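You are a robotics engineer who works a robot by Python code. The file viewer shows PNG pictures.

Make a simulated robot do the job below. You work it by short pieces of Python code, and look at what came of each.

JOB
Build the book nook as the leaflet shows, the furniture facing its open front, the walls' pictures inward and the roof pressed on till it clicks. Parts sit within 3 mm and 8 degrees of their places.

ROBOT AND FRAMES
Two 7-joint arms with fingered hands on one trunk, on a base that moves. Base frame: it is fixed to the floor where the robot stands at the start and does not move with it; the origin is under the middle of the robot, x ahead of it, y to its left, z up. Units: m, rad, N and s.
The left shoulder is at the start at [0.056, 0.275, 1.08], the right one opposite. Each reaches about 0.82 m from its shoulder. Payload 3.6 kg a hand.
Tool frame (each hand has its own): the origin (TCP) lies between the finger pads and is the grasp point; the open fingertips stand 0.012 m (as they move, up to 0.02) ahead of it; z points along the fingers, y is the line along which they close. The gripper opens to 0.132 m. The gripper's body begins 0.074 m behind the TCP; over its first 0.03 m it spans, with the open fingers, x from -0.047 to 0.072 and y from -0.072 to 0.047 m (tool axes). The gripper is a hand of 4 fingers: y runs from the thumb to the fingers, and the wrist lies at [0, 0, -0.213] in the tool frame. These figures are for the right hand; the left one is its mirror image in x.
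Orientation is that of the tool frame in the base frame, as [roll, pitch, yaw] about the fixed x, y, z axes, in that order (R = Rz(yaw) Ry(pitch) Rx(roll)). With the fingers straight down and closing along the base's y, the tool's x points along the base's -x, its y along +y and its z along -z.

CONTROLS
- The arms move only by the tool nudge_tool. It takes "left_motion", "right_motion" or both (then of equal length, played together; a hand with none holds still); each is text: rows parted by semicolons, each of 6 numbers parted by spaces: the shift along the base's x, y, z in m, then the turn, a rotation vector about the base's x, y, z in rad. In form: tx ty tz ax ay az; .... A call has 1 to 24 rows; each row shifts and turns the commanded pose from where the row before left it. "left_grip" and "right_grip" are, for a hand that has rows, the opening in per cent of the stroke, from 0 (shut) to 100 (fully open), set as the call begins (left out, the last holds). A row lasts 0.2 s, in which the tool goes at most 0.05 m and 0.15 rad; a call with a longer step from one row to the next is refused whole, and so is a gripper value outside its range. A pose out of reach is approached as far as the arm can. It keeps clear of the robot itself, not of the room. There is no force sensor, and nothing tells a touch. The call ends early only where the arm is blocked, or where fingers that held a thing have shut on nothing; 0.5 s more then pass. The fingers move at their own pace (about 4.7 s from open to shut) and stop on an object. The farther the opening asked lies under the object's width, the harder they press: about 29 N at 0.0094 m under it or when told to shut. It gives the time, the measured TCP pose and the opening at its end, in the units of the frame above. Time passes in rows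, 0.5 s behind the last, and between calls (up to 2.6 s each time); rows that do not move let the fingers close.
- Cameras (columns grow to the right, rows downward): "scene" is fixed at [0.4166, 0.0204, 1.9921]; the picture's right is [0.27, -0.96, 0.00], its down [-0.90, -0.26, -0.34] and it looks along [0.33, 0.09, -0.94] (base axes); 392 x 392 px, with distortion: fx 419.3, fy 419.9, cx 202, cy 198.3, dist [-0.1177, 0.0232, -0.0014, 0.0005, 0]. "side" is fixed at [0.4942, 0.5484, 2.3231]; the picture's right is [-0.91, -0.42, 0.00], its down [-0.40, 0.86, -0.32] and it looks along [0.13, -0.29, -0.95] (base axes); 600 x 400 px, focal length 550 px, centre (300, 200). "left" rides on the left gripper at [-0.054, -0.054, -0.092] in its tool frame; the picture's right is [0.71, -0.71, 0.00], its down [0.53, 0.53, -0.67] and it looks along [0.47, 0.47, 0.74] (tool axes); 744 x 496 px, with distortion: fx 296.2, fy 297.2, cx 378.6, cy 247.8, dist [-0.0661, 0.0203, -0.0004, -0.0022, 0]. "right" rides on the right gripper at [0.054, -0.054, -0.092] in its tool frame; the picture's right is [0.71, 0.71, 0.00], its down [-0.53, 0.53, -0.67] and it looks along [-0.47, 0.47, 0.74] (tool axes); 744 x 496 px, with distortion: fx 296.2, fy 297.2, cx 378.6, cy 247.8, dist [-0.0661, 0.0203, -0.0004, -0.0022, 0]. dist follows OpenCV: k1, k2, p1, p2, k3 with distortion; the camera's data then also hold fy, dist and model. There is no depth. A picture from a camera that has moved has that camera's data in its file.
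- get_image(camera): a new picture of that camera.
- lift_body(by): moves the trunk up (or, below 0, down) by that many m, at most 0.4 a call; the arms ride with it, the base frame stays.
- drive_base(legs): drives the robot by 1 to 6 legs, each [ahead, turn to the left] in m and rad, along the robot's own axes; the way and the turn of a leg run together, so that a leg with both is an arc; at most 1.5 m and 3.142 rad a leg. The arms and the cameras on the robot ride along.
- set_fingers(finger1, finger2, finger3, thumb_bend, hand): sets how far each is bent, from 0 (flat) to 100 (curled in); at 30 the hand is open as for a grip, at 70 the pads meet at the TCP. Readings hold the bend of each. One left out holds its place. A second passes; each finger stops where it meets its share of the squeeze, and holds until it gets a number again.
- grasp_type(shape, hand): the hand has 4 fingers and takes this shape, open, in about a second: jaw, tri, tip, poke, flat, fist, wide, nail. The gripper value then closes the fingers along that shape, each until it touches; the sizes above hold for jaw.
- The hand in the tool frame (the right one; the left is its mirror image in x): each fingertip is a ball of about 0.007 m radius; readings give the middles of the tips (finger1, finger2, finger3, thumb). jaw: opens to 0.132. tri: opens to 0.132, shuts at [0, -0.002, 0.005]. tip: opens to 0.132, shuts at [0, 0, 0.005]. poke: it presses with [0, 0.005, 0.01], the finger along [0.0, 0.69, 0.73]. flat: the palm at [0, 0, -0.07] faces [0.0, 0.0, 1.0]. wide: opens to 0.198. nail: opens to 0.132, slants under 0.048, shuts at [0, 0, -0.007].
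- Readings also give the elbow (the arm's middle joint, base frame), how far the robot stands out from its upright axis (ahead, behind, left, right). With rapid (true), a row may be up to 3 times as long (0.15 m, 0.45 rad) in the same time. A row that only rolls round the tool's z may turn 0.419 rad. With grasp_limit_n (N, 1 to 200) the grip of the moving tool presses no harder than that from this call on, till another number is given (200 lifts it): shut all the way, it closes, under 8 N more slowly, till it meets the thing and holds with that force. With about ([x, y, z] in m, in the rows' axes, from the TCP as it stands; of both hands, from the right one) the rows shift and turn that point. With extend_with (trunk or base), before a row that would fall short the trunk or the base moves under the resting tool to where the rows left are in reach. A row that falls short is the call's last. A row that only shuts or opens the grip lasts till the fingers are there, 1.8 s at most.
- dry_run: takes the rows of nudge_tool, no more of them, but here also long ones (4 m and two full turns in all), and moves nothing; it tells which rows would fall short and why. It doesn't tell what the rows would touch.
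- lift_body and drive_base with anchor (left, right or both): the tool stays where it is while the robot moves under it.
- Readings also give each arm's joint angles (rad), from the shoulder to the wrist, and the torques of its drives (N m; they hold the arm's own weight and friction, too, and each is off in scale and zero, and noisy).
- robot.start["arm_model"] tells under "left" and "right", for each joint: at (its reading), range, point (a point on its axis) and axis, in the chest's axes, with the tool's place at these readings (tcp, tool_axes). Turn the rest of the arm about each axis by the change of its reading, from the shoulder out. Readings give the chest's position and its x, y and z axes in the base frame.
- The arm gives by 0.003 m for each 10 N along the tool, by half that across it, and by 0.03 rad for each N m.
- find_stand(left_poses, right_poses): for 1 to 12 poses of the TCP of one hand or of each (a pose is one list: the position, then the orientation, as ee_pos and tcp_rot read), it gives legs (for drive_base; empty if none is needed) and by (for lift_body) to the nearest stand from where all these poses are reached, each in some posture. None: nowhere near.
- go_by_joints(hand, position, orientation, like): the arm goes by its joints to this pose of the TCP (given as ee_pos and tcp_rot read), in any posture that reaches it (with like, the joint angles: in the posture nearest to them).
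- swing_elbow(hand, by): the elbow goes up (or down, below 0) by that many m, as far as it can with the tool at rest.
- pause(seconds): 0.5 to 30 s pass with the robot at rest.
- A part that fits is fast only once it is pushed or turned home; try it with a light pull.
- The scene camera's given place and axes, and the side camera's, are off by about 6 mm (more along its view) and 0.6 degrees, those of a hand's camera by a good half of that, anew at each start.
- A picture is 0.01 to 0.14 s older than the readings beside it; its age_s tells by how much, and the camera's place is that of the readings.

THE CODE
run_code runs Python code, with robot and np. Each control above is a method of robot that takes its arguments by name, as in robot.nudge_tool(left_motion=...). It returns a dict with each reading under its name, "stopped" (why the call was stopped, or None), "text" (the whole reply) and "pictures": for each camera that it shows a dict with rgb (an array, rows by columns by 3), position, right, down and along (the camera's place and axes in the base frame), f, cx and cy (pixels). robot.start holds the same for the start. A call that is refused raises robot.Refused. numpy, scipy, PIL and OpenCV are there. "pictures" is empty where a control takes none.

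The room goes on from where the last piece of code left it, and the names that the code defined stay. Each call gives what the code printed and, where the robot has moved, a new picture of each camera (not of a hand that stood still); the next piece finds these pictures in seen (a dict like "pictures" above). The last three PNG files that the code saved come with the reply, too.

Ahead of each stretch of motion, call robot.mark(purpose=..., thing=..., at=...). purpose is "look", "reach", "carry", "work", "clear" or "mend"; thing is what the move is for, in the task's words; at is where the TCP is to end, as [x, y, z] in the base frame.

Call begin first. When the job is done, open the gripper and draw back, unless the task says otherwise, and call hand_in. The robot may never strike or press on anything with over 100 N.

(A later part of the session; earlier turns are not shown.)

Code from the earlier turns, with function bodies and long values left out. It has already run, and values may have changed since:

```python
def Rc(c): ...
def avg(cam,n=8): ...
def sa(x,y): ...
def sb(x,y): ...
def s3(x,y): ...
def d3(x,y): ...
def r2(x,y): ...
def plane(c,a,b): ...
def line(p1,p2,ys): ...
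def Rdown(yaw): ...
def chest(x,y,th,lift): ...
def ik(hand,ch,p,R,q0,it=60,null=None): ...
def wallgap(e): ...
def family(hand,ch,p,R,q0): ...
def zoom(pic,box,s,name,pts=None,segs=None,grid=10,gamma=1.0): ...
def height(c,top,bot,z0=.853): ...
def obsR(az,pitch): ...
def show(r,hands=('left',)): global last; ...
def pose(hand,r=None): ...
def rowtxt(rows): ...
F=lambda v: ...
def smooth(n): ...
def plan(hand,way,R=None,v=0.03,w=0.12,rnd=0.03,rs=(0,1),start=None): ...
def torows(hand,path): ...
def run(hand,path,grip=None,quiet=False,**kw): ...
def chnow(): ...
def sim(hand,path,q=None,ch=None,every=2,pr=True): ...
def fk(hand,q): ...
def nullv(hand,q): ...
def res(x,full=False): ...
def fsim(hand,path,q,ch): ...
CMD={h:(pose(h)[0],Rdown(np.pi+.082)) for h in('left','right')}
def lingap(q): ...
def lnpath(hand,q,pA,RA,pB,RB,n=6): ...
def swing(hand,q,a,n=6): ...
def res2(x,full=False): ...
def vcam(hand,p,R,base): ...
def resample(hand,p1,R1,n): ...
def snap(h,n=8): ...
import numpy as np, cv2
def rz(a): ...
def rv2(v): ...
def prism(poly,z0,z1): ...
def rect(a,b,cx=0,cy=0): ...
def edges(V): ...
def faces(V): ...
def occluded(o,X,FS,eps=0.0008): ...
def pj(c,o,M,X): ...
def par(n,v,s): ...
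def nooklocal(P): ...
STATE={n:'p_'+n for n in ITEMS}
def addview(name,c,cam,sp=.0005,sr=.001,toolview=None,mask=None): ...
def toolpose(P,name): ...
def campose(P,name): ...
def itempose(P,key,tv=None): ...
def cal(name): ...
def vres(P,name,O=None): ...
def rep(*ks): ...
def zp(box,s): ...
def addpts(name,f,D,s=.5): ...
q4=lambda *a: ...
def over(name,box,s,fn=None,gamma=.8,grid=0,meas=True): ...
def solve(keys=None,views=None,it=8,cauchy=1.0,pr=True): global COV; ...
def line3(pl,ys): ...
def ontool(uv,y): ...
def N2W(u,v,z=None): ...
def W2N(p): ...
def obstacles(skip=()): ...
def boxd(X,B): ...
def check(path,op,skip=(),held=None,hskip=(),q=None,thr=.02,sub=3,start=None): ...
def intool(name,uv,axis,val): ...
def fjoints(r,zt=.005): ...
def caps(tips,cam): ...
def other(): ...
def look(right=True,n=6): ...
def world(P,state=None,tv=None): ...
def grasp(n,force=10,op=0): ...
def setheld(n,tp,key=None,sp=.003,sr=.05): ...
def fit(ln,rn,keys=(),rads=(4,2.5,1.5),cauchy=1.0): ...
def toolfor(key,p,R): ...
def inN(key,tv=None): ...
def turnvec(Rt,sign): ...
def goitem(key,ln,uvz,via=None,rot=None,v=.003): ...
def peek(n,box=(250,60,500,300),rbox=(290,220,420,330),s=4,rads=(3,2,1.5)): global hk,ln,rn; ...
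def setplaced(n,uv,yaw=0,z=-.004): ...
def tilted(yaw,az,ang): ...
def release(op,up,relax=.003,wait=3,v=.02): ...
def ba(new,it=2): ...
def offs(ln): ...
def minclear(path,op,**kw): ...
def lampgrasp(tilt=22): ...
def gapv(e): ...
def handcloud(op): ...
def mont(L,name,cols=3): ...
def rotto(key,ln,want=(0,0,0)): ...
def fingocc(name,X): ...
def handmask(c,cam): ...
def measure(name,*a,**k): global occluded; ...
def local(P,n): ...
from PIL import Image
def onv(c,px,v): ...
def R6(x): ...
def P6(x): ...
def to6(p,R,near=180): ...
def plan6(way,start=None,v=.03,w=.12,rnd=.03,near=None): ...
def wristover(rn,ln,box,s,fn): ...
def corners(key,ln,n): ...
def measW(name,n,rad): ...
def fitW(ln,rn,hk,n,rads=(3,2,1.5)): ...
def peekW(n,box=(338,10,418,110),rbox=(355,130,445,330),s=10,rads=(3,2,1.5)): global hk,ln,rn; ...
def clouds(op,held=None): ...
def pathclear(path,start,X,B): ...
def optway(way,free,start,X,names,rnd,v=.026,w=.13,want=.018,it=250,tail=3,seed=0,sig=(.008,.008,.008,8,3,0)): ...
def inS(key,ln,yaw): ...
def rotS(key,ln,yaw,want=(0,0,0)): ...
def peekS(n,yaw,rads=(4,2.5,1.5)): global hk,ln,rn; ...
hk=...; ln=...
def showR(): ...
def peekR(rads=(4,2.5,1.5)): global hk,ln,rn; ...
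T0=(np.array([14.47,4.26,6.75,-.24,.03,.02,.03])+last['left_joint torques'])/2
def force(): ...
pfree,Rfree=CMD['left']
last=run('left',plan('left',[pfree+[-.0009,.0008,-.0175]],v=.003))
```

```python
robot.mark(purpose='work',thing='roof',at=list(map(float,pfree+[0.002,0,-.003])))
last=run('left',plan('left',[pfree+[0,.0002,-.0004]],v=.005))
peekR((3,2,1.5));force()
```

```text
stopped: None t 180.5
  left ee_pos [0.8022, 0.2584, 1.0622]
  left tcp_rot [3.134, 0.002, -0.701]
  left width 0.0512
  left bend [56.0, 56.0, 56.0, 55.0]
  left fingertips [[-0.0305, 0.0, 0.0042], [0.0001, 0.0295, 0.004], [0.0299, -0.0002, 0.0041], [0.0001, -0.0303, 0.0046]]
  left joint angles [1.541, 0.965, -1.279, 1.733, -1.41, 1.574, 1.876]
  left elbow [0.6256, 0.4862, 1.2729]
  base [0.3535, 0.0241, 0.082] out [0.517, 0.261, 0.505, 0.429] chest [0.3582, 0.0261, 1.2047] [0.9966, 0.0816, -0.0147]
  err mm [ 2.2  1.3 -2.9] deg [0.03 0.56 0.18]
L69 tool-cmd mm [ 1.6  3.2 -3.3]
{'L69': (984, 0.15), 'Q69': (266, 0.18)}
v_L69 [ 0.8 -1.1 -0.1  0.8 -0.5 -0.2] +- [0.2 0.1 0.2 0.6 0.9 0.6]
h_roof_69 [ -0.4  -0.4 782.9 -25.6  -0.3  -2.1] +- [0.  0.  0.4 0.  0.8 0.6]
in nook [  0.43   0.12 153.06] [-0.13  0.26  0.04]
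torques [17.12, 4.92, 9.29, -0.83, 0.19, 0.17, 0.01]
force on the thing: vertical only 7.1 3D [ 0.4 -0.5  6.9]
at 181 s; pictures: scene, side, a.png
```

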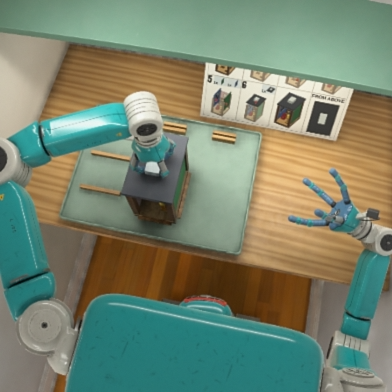

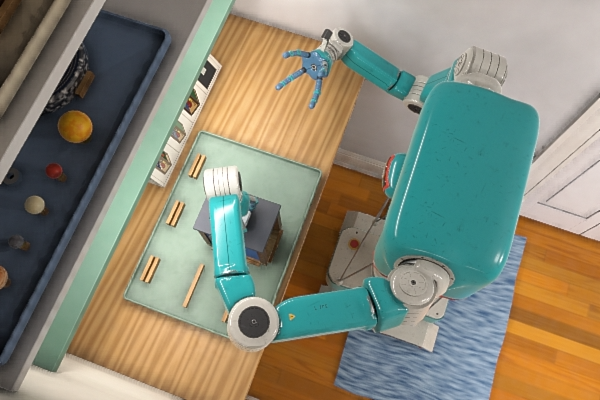

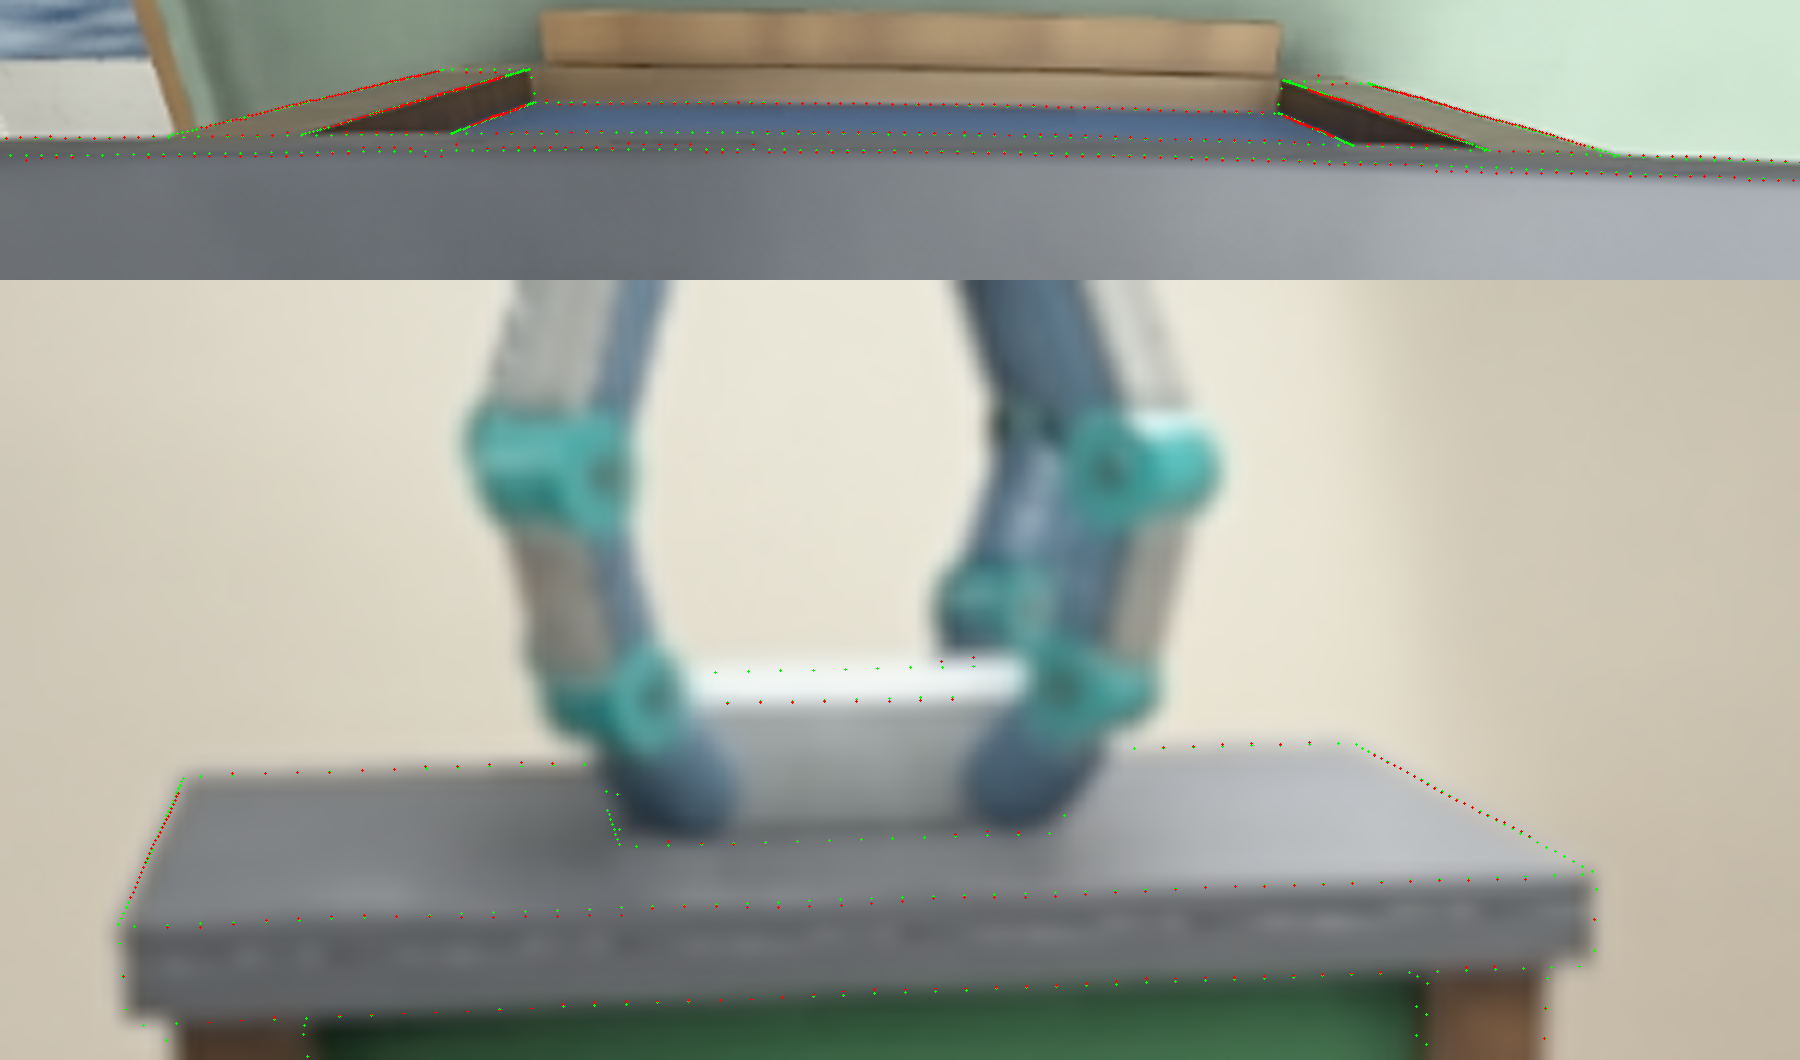

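```python
s=(pfree+[-.0002,.0002,-.004],Rfree)
par('n_roof',[0,0,0,.153,0,0],np.array([.002,.002,.03,.003,.03,.03]));STATE['roof']='n_roof'
x0=to6(*s,315)
A=[s]*3+plan6([np.r_[x0[:2],1.135,x0[3:]],[-.12,.0,1.17,315,-8,0]],start=s,rnd=.025,v=.026)
check(A[3:],.10,start=s,thr=.06)
robot.mark(purpose='clear',thing='roof',at=list(map(float,A[-1][0])))
last=run('left',[s]);force()
print(robot.dry_run(left_motion=rowtxt(torows('left',A)))['text'][:40])
last=run('left',A,grip=100)
ln,rn=look();fit(ln,rn,['n_roof']);print(inS('n_roof',None,0))
c3=avg('scene',6);a=np.asarray(Image.fromarray(np.clip(c3['rgb'],0,255).astype(np.uint8)).crop((100,110,220,245)).resize((840,945),Image.LANCZOS))
mont([a,over(rn,(270,140,440,330),5)],'a.png',2)
```

```text
9 rows; q end [ 1.74  1.19 -1.11  2.21 -1.21  1.65  2.23] max|q| [1.74 1.19 1.27 2.21 1.41 1.68 2.23] elbow [0.57  0.522 1.34 ]
    [('finger', 'roof', 4.4, 0), ('finger', 'green', 12.0, 0), ('finger', 'blue', 13.1, 0), ('finger', 'roofbox', 15.4, 0), ('finger', 'FL', 25.2, 0), ('finger', 'FR', 25.2, 0), ('finger', 'BR', 27.9, 0), ('finger', 'BL', 28.0, 0), ('finger', 'pink', 33.3, 0)]
stopped: None t 181.1
  left ee_pos [0.8018, 0.2585, 1.0622]
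  left tcp_rot [3.134, 0.002, -0.701]
  left width 0.0512
  left bend [56.0, 56.0, 56.0, 55.0]
  left fingertips [[-0.0305, 0.0, 0.0042], [0.0001, 0.0295, 0.004], [0.0299, -0.0002, 0.0041], [0.0001, -0.0303, 0.0046]]
  left joint angles [1.541, 0.963, -1.279, 1.733, -1.412, 1.573, 1.876]
  left elbow [0.625, 0.4868, 1.2717]
  base [0.3535, 0.0241, 0.082] out [0.517, 0.261, 0.505, 0.429] chest [0.3585, 0.0249, 1.2047] [0.9966, 0.0816, -0.0139]
  err mm [2.  1.4 0.7] deg [0.03 0.56 0.18]
force on the thing: vertical only 0.9 3D [ 1.7 -0.5  0.2]
every row is in reach
left fingertips at
stopped: None t 185.2
  left ee_pos [0.6841, 0.2516, 1.1692]
  left tcp_rot [-3.046, -0.092, -0.702]
  left width 0.1317
  left bend [30.0, 30.0, 30.0, 30.0]
  left fingertips [[-0.0729, 0.0001, 0.0052], [0.0004, 0.0721, 0.0051], [0.0721, 0.0002, 0.0061], [0.0, -0.0727, 0.0046]]
  left joint angles [1.749, 1.197, -1.117, 2.203, -1.206, 1.646, 2.217]
  left elbow [0.5683, 0.5197, 1.3402]
  base [0.3535, 0.0241, 0.082] out [0.507, 0.261, 0.54, 0.429] chest [0.3585, 0.025, 1.2043] [0.9966, 0.0816, -0.014]
  err mm [ 2.5  2.4 -0.8] deg [0.09 0.41 0.44]
L70 tool-cmd mm [ 1.8  3.5 -1.3]
{'L70': (472, 0.13), 'Q70': (282, 0.15)}
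v_L70 [ 0.7 -1.4  0.1 -1.3 -1.1 -0.2] +- [0.2 0.2 0.3 0.8 0.8 0.9]
n_roof [  0.1   0.2   0.  153.3   1.5   3.5] +- [0.1 0.2 1.9 0.2 1.7 1.4]
(array([  0.13,   0.18, 153.33]), array([0.08, 0.2 , 0.  ]))
at 185 s; pictures: scene, left, side, a.png
```

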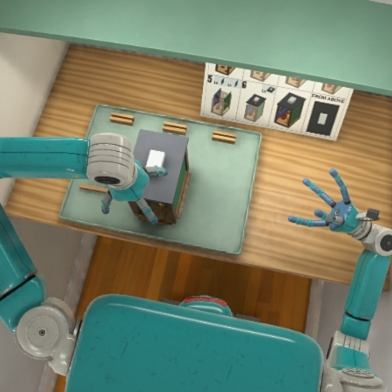

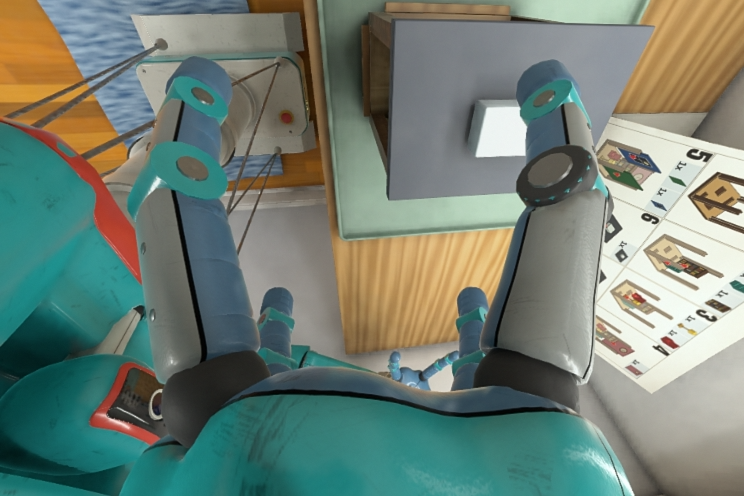

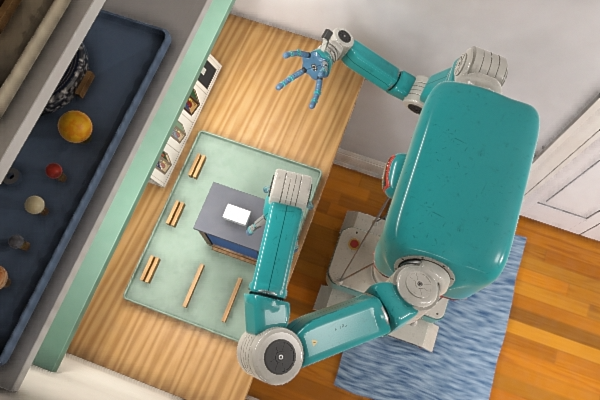

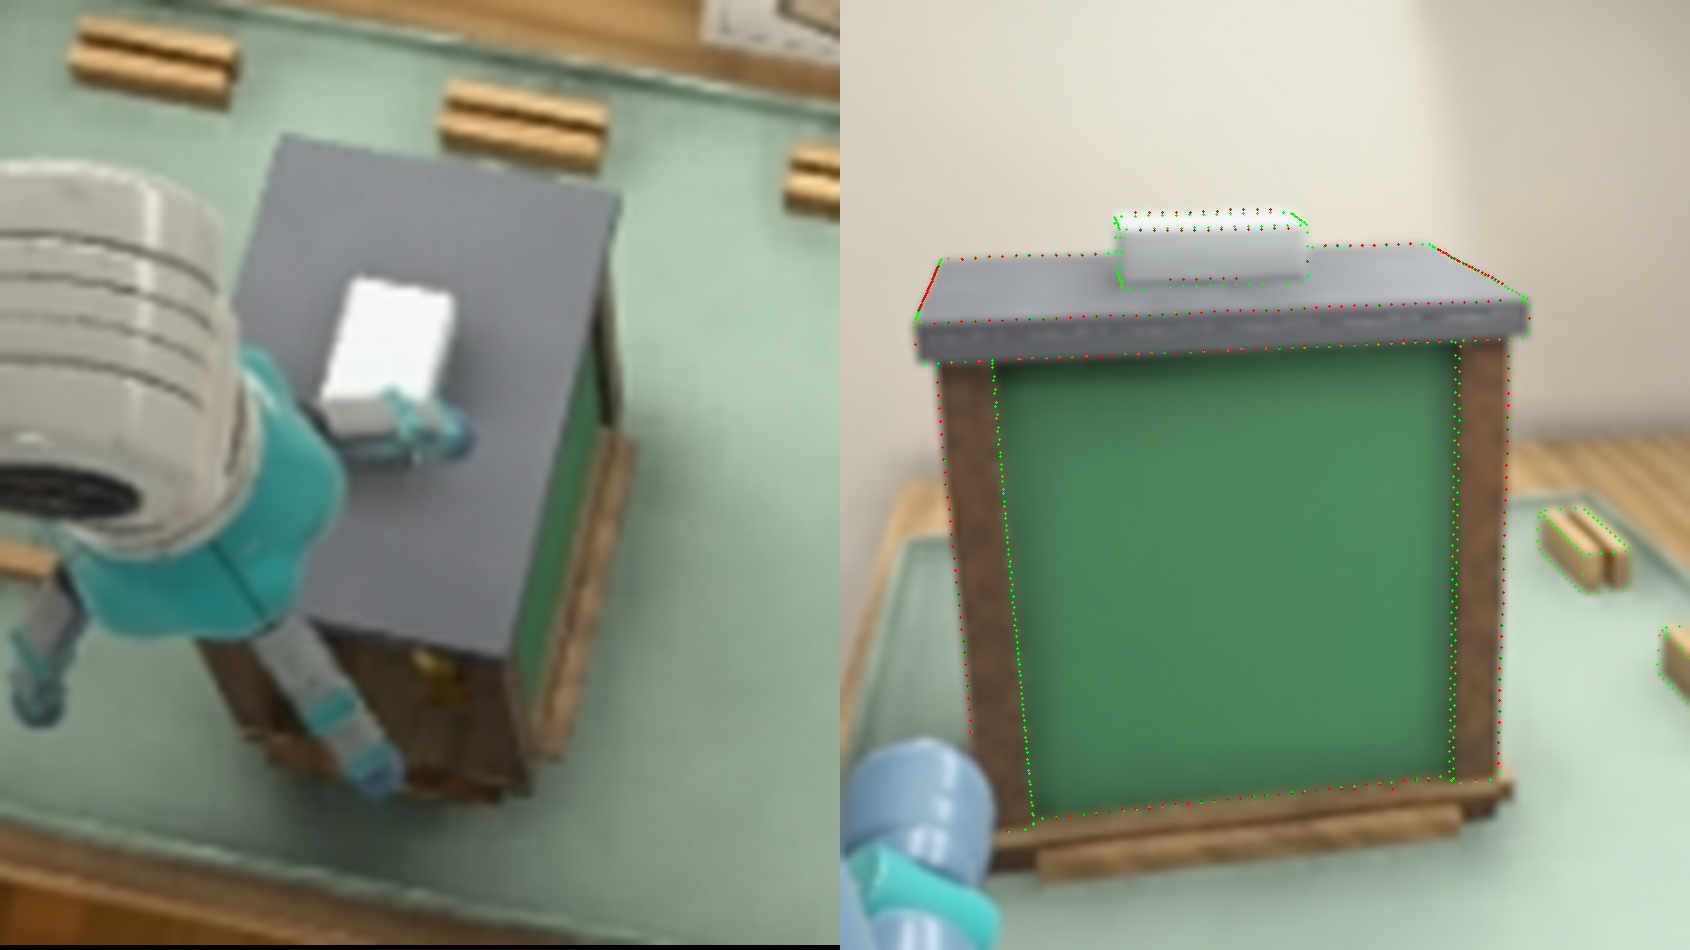

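Request:
hand_in()

```text
Handed in.
```

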